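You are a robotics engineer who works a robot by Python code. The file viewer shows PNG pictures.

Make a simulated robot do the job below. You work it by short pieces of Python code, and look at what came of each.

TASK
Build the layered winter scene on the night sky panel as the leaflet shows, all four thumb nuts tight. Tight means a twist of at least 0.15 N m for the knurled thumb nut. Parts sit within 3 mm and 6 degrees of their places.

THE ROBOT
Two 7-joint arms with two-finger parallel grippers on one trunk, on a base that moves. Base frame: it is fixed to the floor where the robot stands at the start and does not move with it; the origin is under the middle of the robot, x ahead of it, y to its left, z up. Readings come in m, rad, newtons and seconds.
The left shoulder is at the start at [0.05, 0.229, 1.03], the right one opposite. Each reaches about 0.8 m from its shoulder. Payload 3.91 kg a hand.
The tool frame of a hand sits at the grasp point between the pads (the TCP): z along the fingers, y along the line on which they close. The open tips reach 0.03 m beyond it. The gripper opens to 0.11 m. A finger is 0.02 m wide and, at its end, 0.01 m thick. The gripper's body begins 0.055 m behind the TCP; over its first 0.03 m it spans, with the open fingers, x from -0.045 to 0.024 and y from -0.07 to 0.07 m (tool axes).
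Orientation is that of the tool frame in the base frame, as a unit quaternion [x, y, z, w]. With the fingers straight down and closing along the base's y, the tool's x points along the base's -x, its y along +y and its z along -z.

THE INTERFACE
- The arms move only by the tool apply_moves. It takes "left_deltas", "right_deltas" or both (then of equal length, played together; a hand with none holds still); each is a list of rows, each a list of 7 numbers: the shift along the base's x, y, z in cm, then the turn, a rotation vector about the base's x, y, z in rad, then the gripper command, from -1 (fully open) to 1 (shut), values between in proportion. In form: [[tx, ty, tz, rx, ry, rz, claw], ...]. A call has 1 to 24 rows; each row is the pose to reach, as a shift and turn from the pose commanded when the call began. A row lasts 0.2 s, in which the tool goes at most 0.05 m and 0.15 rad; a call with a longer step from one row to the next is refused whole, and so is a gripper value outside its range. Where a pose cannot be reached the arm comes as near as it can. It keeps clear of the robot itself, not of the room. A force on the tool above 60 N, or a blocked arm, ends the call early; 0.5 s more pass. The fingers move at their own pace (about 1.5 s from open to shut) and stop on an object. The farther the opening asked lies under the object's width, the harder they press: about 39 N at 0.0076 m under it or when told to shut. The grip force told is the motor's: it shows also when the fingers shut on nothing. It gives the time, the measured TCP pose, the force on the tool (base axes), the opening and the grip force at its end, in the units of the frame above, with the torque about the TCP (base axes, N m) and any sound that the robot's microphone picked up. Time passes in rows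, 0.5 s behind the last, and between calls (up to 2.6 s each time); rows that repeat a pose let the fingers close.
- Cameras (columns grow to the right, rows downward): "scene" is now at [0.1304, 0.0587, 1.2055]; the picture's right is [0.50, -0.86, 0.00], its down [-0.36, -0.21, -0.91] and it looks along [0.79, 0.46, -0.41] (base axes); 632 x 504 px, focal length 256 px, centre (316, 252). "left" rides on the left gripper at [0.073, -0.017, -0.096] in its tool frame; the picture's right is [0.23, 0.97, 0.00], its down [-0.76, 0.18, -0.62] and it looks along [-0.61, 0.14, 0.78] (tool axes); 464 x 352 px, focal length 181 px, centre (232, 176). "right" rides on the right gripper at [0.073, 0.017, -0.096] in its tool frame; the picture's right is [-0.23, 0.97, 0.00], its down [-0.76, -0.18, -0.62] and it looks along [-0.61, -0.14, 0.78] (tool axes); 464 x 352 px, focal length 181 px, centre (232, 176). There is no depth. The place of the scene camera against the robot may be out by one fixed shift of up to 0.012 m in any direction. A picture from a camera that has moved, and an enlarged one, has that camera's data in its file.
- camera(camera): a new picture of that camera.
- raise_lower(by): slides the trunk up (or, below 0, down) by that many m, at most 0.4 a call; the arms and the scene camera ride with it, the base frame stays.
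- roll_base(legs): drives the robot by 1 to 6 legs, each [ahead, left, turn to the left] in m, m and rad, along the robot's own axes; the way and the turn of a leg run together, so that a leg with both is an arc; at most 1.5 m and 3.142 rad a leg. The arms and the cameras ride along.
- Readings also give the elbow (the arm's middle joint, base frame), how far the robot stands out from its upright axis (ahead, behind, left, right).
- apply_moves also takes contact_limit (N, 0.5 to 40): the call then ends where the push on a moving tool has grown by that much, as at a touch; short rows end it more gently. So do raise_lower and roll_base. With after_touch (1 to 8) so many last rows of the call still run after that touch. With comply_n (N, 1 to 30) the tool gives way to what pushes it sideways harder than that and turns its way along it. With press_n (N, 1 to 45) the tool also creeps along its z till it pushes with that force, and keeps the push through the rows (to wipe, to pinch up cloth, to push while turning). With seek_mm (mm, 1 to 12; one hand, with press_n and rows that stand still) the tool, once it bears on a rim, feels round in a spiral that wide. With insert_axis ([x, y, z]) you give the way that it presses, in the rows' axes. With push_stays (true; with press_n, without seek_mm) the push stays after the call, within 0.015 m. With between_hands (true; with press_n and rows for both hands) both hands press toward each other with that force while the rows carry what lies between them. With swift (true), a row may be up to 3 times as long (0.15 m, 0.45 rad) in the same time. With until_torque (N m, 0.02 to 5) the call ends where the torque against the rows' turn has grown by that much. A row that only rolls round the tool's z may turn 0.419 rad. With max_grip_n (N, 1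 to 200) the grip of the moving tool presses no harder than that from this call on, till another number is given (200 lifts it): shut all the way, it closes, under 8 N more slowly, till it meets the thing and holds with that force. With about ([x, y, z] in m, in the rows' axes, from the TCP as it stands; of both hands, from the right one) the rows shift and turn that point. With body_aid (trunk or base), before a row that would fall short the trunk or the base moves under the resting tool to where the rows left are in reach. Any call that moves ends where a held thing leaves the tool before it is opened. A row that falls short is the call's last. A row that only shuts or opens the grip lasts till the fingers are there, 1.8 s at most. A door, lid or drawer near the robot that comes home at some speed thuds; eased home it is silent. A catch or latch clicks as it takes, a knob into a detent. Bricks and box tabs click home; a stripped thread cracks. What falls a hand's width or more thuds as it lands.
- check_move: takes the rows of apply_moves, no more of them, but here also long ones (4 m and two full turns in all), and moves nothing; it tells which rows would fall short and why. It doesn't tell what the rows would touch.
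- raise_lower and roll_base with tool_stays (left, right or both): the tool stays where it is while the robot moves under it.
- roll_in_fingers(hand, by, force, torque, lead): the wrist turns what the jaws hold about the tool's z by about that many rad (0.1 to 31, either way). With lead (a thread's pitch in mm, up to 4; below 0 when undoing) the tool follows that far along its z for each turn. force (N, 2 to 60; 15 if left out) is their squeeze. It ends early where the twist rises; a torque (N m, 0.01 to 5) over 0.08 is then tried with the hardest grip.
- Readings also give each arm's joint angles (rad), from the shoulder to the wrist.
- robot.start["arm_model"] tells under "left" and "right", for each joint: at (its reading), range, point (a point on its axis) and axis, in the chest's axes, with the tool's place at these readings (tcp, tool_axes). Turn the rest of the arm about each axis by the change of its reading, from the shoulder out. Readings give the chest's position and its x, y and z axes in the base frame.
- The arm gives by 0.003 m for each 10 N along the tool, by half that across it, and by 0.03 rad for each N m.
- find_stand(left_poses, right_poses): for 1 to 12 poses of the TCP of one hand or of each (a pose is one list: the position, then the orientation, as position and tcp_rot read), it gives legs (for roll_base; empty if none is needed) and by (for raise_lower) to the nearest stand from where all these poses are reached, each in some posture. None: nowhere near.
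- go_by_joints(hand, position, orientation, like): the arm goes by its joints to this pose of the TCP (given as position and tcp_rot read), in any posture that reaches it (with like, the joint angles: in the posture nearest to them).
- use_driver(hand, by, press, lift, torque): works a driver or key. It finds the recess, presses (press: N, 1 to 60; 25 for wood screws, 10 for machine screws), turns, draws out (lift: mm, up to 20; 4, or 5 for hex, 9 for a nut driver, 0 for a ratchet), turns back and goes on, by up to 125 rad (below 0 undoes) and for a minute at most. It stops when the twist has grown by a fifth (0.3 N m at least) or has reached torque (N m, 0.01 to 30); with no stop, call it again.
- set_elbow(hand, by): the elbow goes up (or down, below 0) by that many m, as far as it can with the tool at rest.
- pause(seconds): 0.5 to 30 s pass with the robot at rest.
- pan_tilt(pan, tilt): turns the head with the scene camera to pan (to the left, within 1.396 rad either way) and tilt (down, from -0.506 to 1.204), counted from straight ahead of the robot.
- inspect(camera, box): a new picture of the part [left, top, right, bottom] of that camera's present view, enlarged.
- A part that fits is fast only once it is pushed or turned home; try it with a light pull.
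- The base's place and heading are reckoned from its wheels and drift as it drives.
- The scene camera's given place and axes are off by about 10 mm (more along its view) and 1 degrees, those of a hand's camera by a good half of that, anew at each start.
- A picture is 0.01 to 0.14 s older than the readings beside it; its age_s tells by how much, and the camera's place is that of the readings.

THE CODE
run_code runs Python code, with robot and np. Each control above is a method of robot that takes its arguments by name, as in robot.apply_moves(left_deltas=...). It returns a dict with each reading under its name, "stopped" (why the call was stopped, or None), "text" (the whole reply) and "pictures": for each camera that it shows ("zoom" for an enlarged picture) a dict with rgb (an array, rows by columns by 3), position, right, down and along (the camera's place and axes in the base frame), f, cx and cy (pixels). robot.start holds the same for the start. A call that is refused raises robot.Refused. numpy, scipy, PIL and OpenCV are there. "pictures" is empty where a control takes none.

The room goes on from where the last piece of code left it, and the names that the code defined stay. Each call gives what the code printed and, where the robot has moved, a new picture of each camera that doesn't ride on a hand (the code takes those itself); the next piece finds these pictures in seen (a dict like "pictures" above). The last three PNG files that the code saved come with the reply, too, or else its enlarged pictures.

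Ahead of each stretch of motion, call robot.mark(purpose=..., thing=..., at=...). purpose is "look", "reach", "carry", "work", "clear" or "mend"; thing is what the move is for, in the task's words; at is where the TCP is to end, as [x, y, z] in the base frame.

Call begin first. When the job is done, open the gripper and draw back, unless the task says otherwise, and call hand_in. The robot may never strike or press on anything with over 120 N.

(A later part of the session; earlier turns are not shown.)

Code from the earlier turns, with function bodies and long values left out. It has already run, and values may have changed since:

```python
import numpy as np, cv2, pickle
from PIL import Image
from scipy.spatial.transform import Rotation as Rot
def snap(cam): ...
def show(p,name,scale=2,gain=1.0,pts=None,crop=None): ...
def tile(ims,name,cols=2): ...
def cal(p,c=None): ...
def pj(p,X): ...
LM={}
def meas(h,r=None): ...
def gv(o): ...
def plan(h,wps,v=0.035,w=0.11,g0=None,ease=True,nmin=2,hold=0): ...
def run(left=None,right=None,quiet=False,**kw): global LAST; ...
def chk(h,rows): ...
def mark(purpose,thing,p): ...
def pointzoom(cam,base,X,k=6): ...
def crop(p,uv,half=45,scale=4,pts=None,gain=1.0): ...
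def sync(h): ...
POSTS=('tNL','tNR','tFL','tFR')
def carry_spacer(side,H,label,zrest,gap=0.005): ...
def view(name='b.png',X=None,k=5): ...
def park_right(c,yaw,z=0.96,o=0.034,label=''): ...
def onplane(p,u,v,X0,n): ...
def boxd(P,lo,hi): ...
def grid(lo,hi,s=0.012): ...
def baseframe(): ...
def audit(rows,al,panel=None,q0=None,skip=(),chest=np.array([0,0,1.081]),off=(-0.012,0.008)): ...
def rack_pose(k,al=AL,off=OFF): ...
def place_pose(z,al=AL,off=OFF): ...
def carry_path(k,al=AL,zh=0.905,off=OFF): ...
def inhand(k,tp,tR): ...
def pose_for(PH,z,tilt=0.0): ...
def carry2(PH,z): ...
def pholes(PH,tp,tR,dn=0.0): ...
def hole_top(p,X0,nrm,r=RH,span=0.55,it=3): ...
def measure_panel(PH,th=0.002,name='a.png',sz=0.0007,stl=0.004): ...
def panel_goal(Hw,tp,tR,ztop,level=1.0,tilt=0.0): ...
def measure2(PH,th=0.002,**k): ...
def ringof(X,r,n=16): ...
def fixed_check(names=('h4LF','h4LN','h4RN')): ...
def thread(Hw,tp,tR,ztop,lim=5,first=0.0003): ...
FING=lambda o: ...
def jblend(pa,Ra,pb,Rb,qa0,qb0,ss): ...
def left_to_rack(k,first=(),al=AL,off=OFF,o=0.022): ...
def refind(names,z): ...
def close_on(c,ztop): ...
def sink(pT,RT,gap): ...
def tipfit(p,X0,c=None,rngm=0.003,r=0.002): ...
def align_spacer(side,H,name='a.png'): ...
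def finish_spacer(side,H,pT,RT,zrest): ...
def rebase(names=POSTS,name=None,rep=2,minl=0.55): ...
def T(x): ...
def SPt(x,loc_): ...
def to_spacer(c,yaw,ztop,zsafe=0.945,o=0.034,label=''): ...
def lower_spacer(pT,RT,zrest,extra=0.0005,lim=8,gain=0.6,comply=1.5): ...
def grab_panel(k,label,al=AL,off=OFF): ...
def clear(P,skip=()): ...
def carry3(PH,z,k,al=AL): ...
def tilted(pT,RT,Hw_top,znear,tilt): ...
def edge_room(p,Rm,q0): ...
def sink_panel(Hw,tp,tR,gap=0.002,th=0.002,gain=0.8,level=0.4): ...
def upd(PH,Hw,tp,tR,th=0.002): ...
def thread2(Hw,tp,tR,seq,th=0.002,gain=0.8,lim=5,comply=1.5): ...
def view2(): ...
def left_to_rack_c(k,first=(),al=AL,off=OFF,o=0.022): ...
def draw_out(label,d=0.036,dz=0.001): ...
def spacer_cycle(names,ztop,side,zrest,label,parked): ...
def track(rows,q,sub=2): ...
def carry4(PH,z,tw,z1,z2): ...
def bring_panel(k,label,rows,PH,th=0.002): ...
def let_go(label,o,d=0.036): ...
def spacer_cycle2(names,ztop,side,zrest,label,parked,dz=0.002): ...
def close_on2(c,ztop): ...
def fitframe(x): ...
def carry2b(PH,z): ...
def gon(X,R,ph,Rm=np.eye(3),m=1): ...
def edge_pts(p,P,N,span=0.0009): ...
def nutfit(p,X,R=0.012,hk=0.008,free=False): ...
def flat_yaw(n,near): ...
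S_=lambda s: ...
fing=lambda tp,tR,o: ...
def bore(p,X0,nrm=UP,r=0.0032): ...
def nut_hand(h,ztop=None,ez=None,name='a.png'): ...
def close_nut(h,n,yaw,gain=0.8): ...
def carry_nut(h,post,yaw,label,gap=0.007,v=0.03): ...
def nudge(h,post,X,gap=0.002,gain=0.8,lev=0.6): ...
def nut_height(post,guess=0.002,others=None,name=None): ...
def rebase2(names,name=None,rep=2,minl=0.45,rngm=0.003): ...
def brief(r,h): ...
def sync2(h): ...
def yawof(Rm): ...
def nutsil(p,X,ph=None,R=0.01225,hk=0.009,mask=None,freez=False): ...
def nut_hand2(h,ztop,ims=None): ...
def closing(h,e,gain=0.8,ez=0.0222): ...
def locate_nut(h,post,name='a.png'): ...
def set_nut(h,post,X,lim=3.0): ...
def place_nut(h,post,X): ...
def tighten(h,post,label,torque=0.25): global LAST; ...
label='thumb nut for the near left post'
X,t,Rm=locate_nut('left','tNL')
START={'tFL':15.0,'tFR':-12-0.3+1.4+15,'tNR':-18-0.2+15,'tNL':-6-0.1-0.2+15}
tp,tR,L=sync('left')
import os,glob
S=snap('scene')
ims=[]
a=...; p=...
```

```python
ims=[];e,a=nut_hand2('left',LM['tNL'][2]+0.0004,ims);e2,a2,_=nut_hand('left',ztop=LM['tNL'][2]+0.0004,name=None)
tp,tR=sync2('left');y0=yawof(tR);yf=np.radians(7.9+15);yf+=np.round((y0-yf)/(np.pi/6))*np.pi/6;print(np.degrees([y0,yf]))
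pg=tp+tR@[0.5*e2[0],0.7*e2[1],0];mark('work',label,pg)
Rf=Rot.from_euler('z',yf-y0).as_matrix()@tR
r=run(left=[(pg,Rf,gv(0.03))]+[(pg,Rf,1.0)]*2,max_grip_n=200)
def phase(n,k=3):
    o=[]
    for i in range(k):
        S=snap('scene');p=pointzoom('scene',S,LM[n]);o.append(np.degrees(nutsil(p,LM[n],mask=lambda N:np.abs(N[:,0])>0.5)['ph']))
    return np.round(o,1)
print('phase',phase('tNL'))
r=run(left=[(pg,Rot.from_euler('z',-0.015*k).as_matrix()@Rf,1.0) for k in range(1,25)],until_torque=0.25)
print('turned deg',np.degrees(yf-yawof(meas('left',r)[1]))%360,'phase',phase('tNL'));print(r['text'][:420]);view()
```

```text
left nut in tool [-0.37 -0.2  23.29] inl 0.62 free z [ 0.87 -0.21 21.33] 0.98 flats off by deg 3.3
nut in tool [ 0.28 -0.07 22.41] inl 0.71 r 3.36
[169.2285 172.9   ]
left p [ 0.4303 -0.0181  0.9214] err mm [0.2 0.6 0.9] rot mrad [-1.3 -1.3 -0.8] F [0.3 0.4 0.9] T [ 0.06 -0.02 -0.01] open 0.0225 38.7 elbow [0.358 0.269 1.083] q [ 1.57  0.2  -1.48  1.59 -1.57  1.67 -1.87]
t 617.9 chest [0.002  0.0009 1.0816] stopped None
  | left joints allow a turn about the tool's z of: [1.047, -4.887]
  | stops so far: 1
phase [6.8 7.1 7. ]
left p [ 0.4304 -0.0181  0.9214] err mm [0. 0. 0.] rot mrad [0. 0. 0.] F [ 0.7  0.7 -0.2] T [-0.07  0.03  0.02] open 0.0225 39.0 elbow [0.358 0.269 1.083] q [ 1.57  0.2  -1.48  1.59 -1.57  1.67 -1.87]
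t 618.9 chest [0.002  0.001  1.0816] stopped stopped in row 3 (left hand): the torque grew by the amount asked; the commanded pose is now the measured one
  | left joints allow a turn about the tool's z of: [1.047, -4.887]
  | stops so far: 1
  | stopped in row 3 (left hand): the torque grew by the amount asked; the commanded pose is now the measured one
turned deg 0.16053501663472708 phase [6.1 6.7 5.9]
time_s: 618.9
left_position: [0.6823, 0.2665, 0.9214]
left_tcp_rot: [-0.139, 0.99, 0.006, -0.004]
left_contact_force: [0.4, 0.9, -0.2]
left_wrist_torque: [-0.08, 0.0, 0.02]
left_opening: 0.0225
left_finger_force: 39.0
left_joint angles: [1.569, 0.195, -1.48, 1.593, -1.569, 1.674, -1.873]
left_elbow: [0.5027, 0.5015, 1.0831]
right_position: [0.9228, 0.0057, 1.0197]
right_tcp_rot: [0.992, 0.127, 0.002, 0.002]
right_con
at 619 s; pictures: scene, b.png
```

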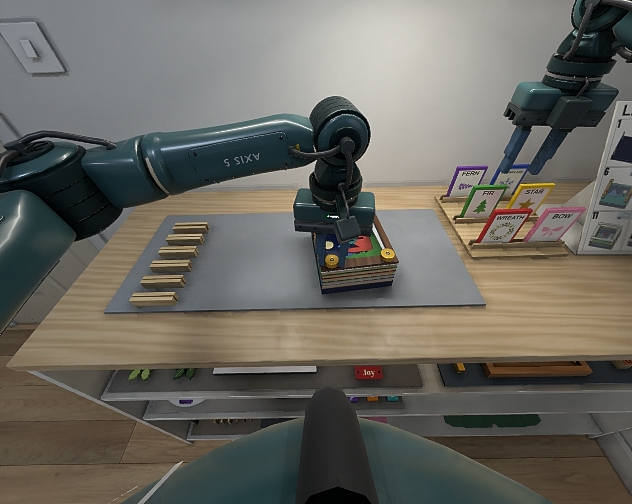

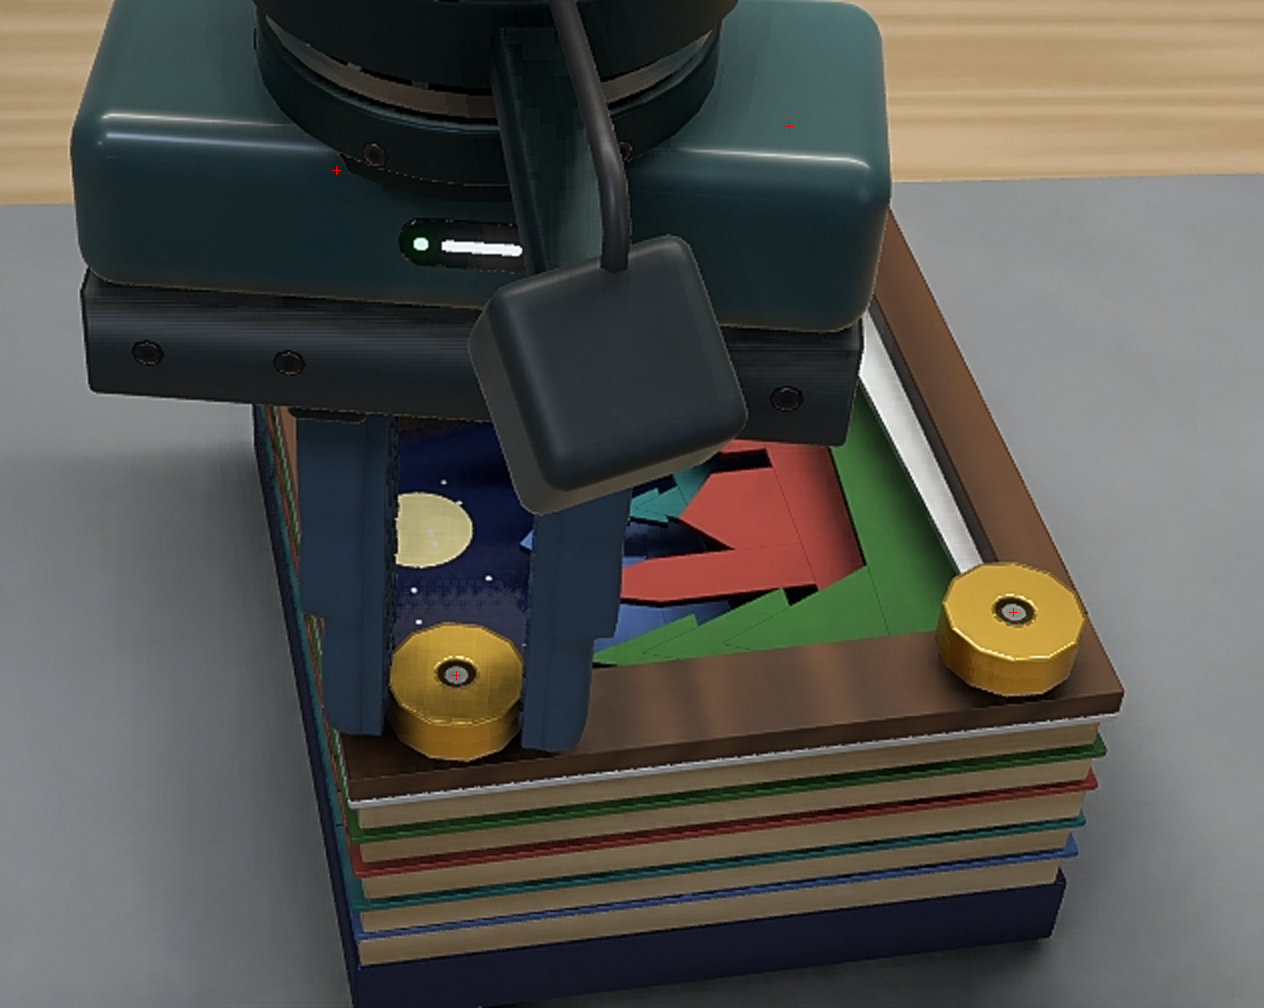

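```python
p_,R_=sync2('left');pe=np.array([0.42,0.21,1.03]);g=gv(0.04)
rl=[(p_,R_,g)]*2+plan('left',[(p_+[0,0,0.03],R_,g),(p_+[0,0.04,0.065],R_,gv(0.06)),(pe,R_,gv(0.06))],v=0.03)
assert 'every' in chk('left',rl);mark('clear','thumb nut for the near left post',pe)
r=run(left=rl);rebase2(POSTS)
for n in POSTS:
    S=snap('scene');p=pointzoom('scene',S,LM[n]);a=nutsil(p,LM[n]);cam=cal(p)['position'];d=a['X']-cam;kk=np.dot((LM[n]-cam)[:2],d[:2])/np.dot(d[:2],d[:2])
    print(n,'nut top over tip mm',round((cam+kk*d-LM[n])[2]*1000,2),'phase',round(np.degrees(a['ph']),1))
S=snap('scene');p=pointzoom('scene',S,np.mean([LM[n] for n in POSTS],0)-[0,0,0.04],4.2);show(p,'a.png',2,gain=1.15)
L=snap('left');show(L,'b.png',2)
L=snap('right');show(L,'c.png',2)
```

```text
left p [0.4186 0.2078 1.0284] err mm [-1.4 -2.2 -1.6] rot mrad [ 0.2 -0.2 -0.5] F [ 0.3 -0.5 -0.7] T [ 0.02 -0.04 -0.01] open 0.0598 0.1 elbow [0.264 0.452 1.135] q [ 1.81  0.85 -1.42  1.87 -1.32  1.85 -2.21]
t 622.4 chest [0.0021 0.0008 1.0812] stopped None
  | left joints allow a turn about the tool's z of: [0.698, -5.236]
  | stops so far: 1
base moved [-0.09 -0.06] -0.4 mrad; res {'tNL': [-0.01, 0.05], 'tNR': [0.02, 0.0], 'tFL': [-0.07, 0.02], 'tFR': [0.06, -0.07]}
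tNL nut top over tip mm 0.41 phase 7.1
tNR nut top over tip mm 0.3 phase 18.6
tFL nut top over tip mm 0.25 phase 6.5
tFR nut top over tip mm 0.27 phase 13.7
at 622 s; pictures: scene, a.png, b.png, c.png
```

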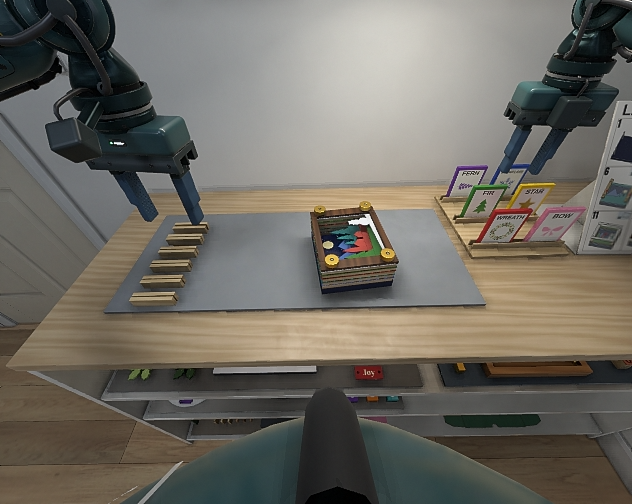

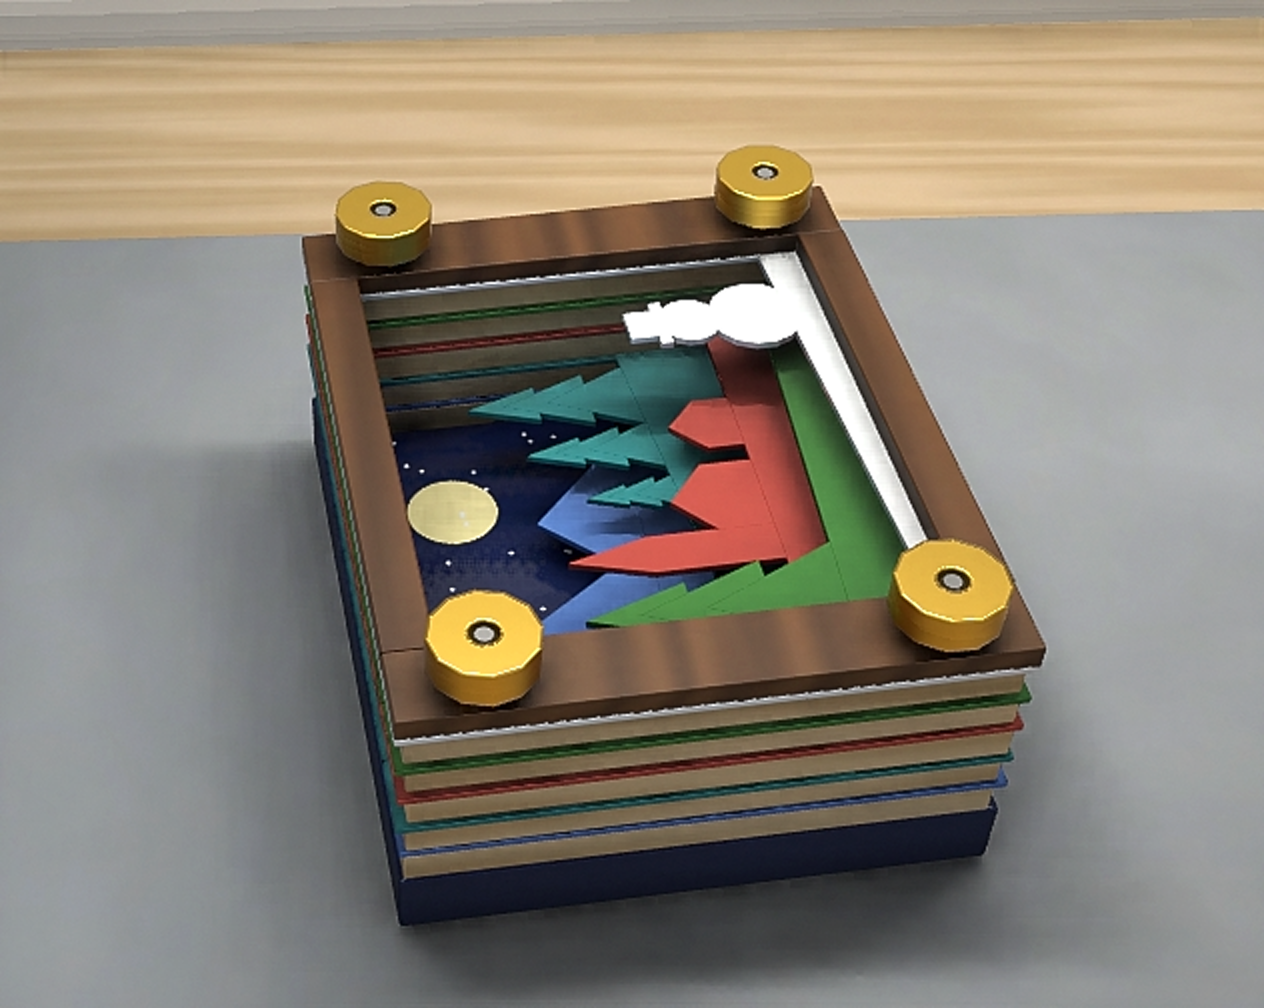

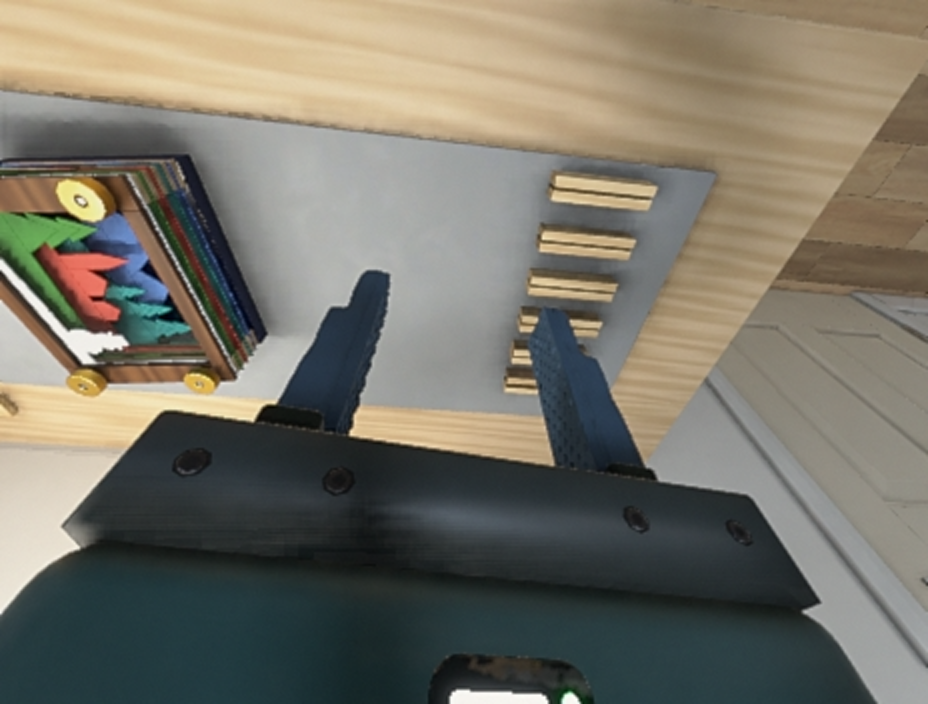

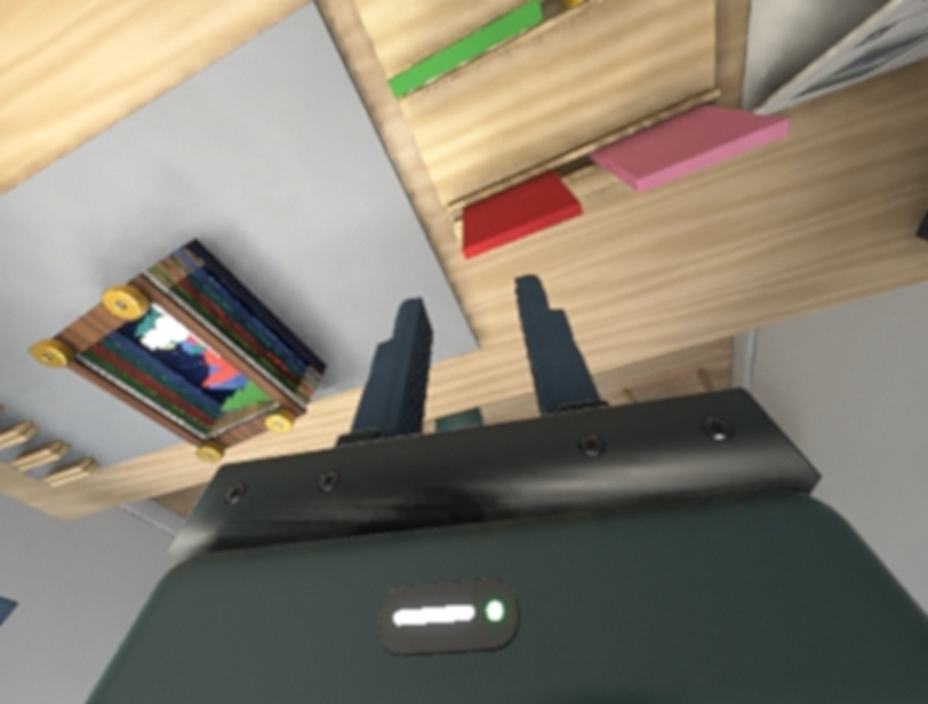

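```python
L=snap('right');ims=[]
for n in POSTS:
    p=pointzoom('right',L,LM[n]-[0,0,0.008]);ims.append(crop(p,pj(p,LM[n]-[0,0,0.008]),75,3,None,1.4))
tile(ims,'a.png',4)
S=snap('scene');p=pointzoom('scene',S,(LM['tNL']+LM['tNR'])/2-[0.01,0,0.04],6);show(p,'b.png',2,gain=1.3)
```

```text
at 622 s; pictures: a.png, b.png
```

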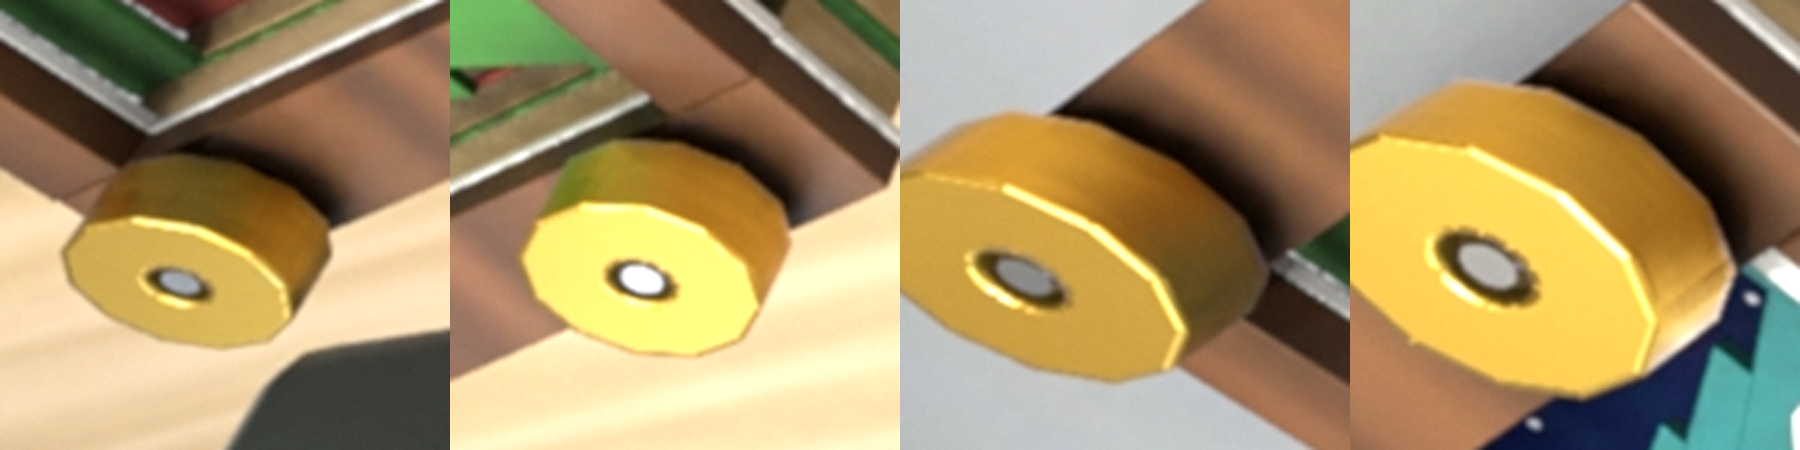

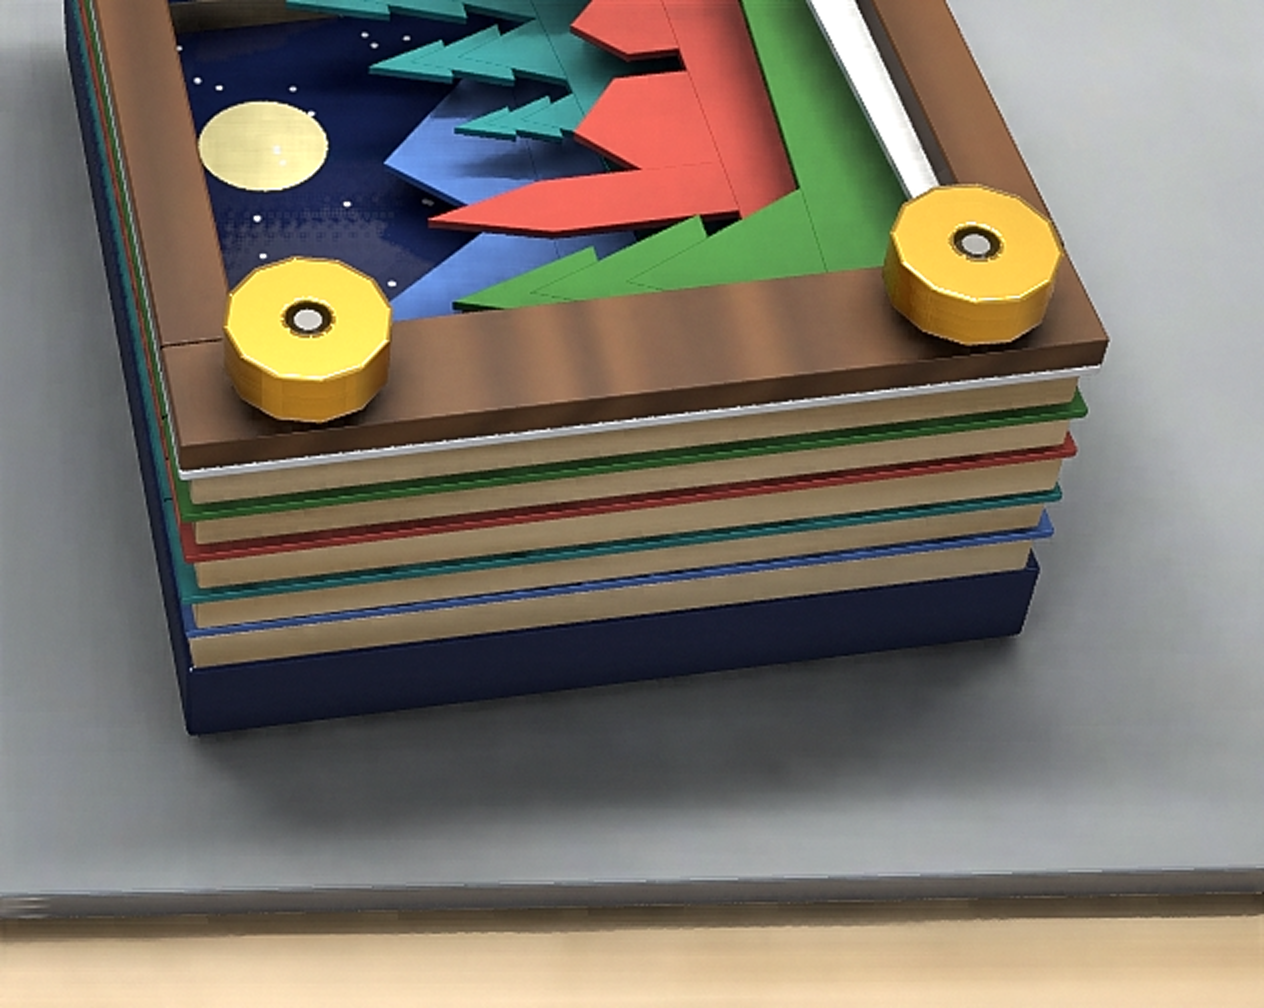

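Request:
hand_in()

```text
Handed in.
```

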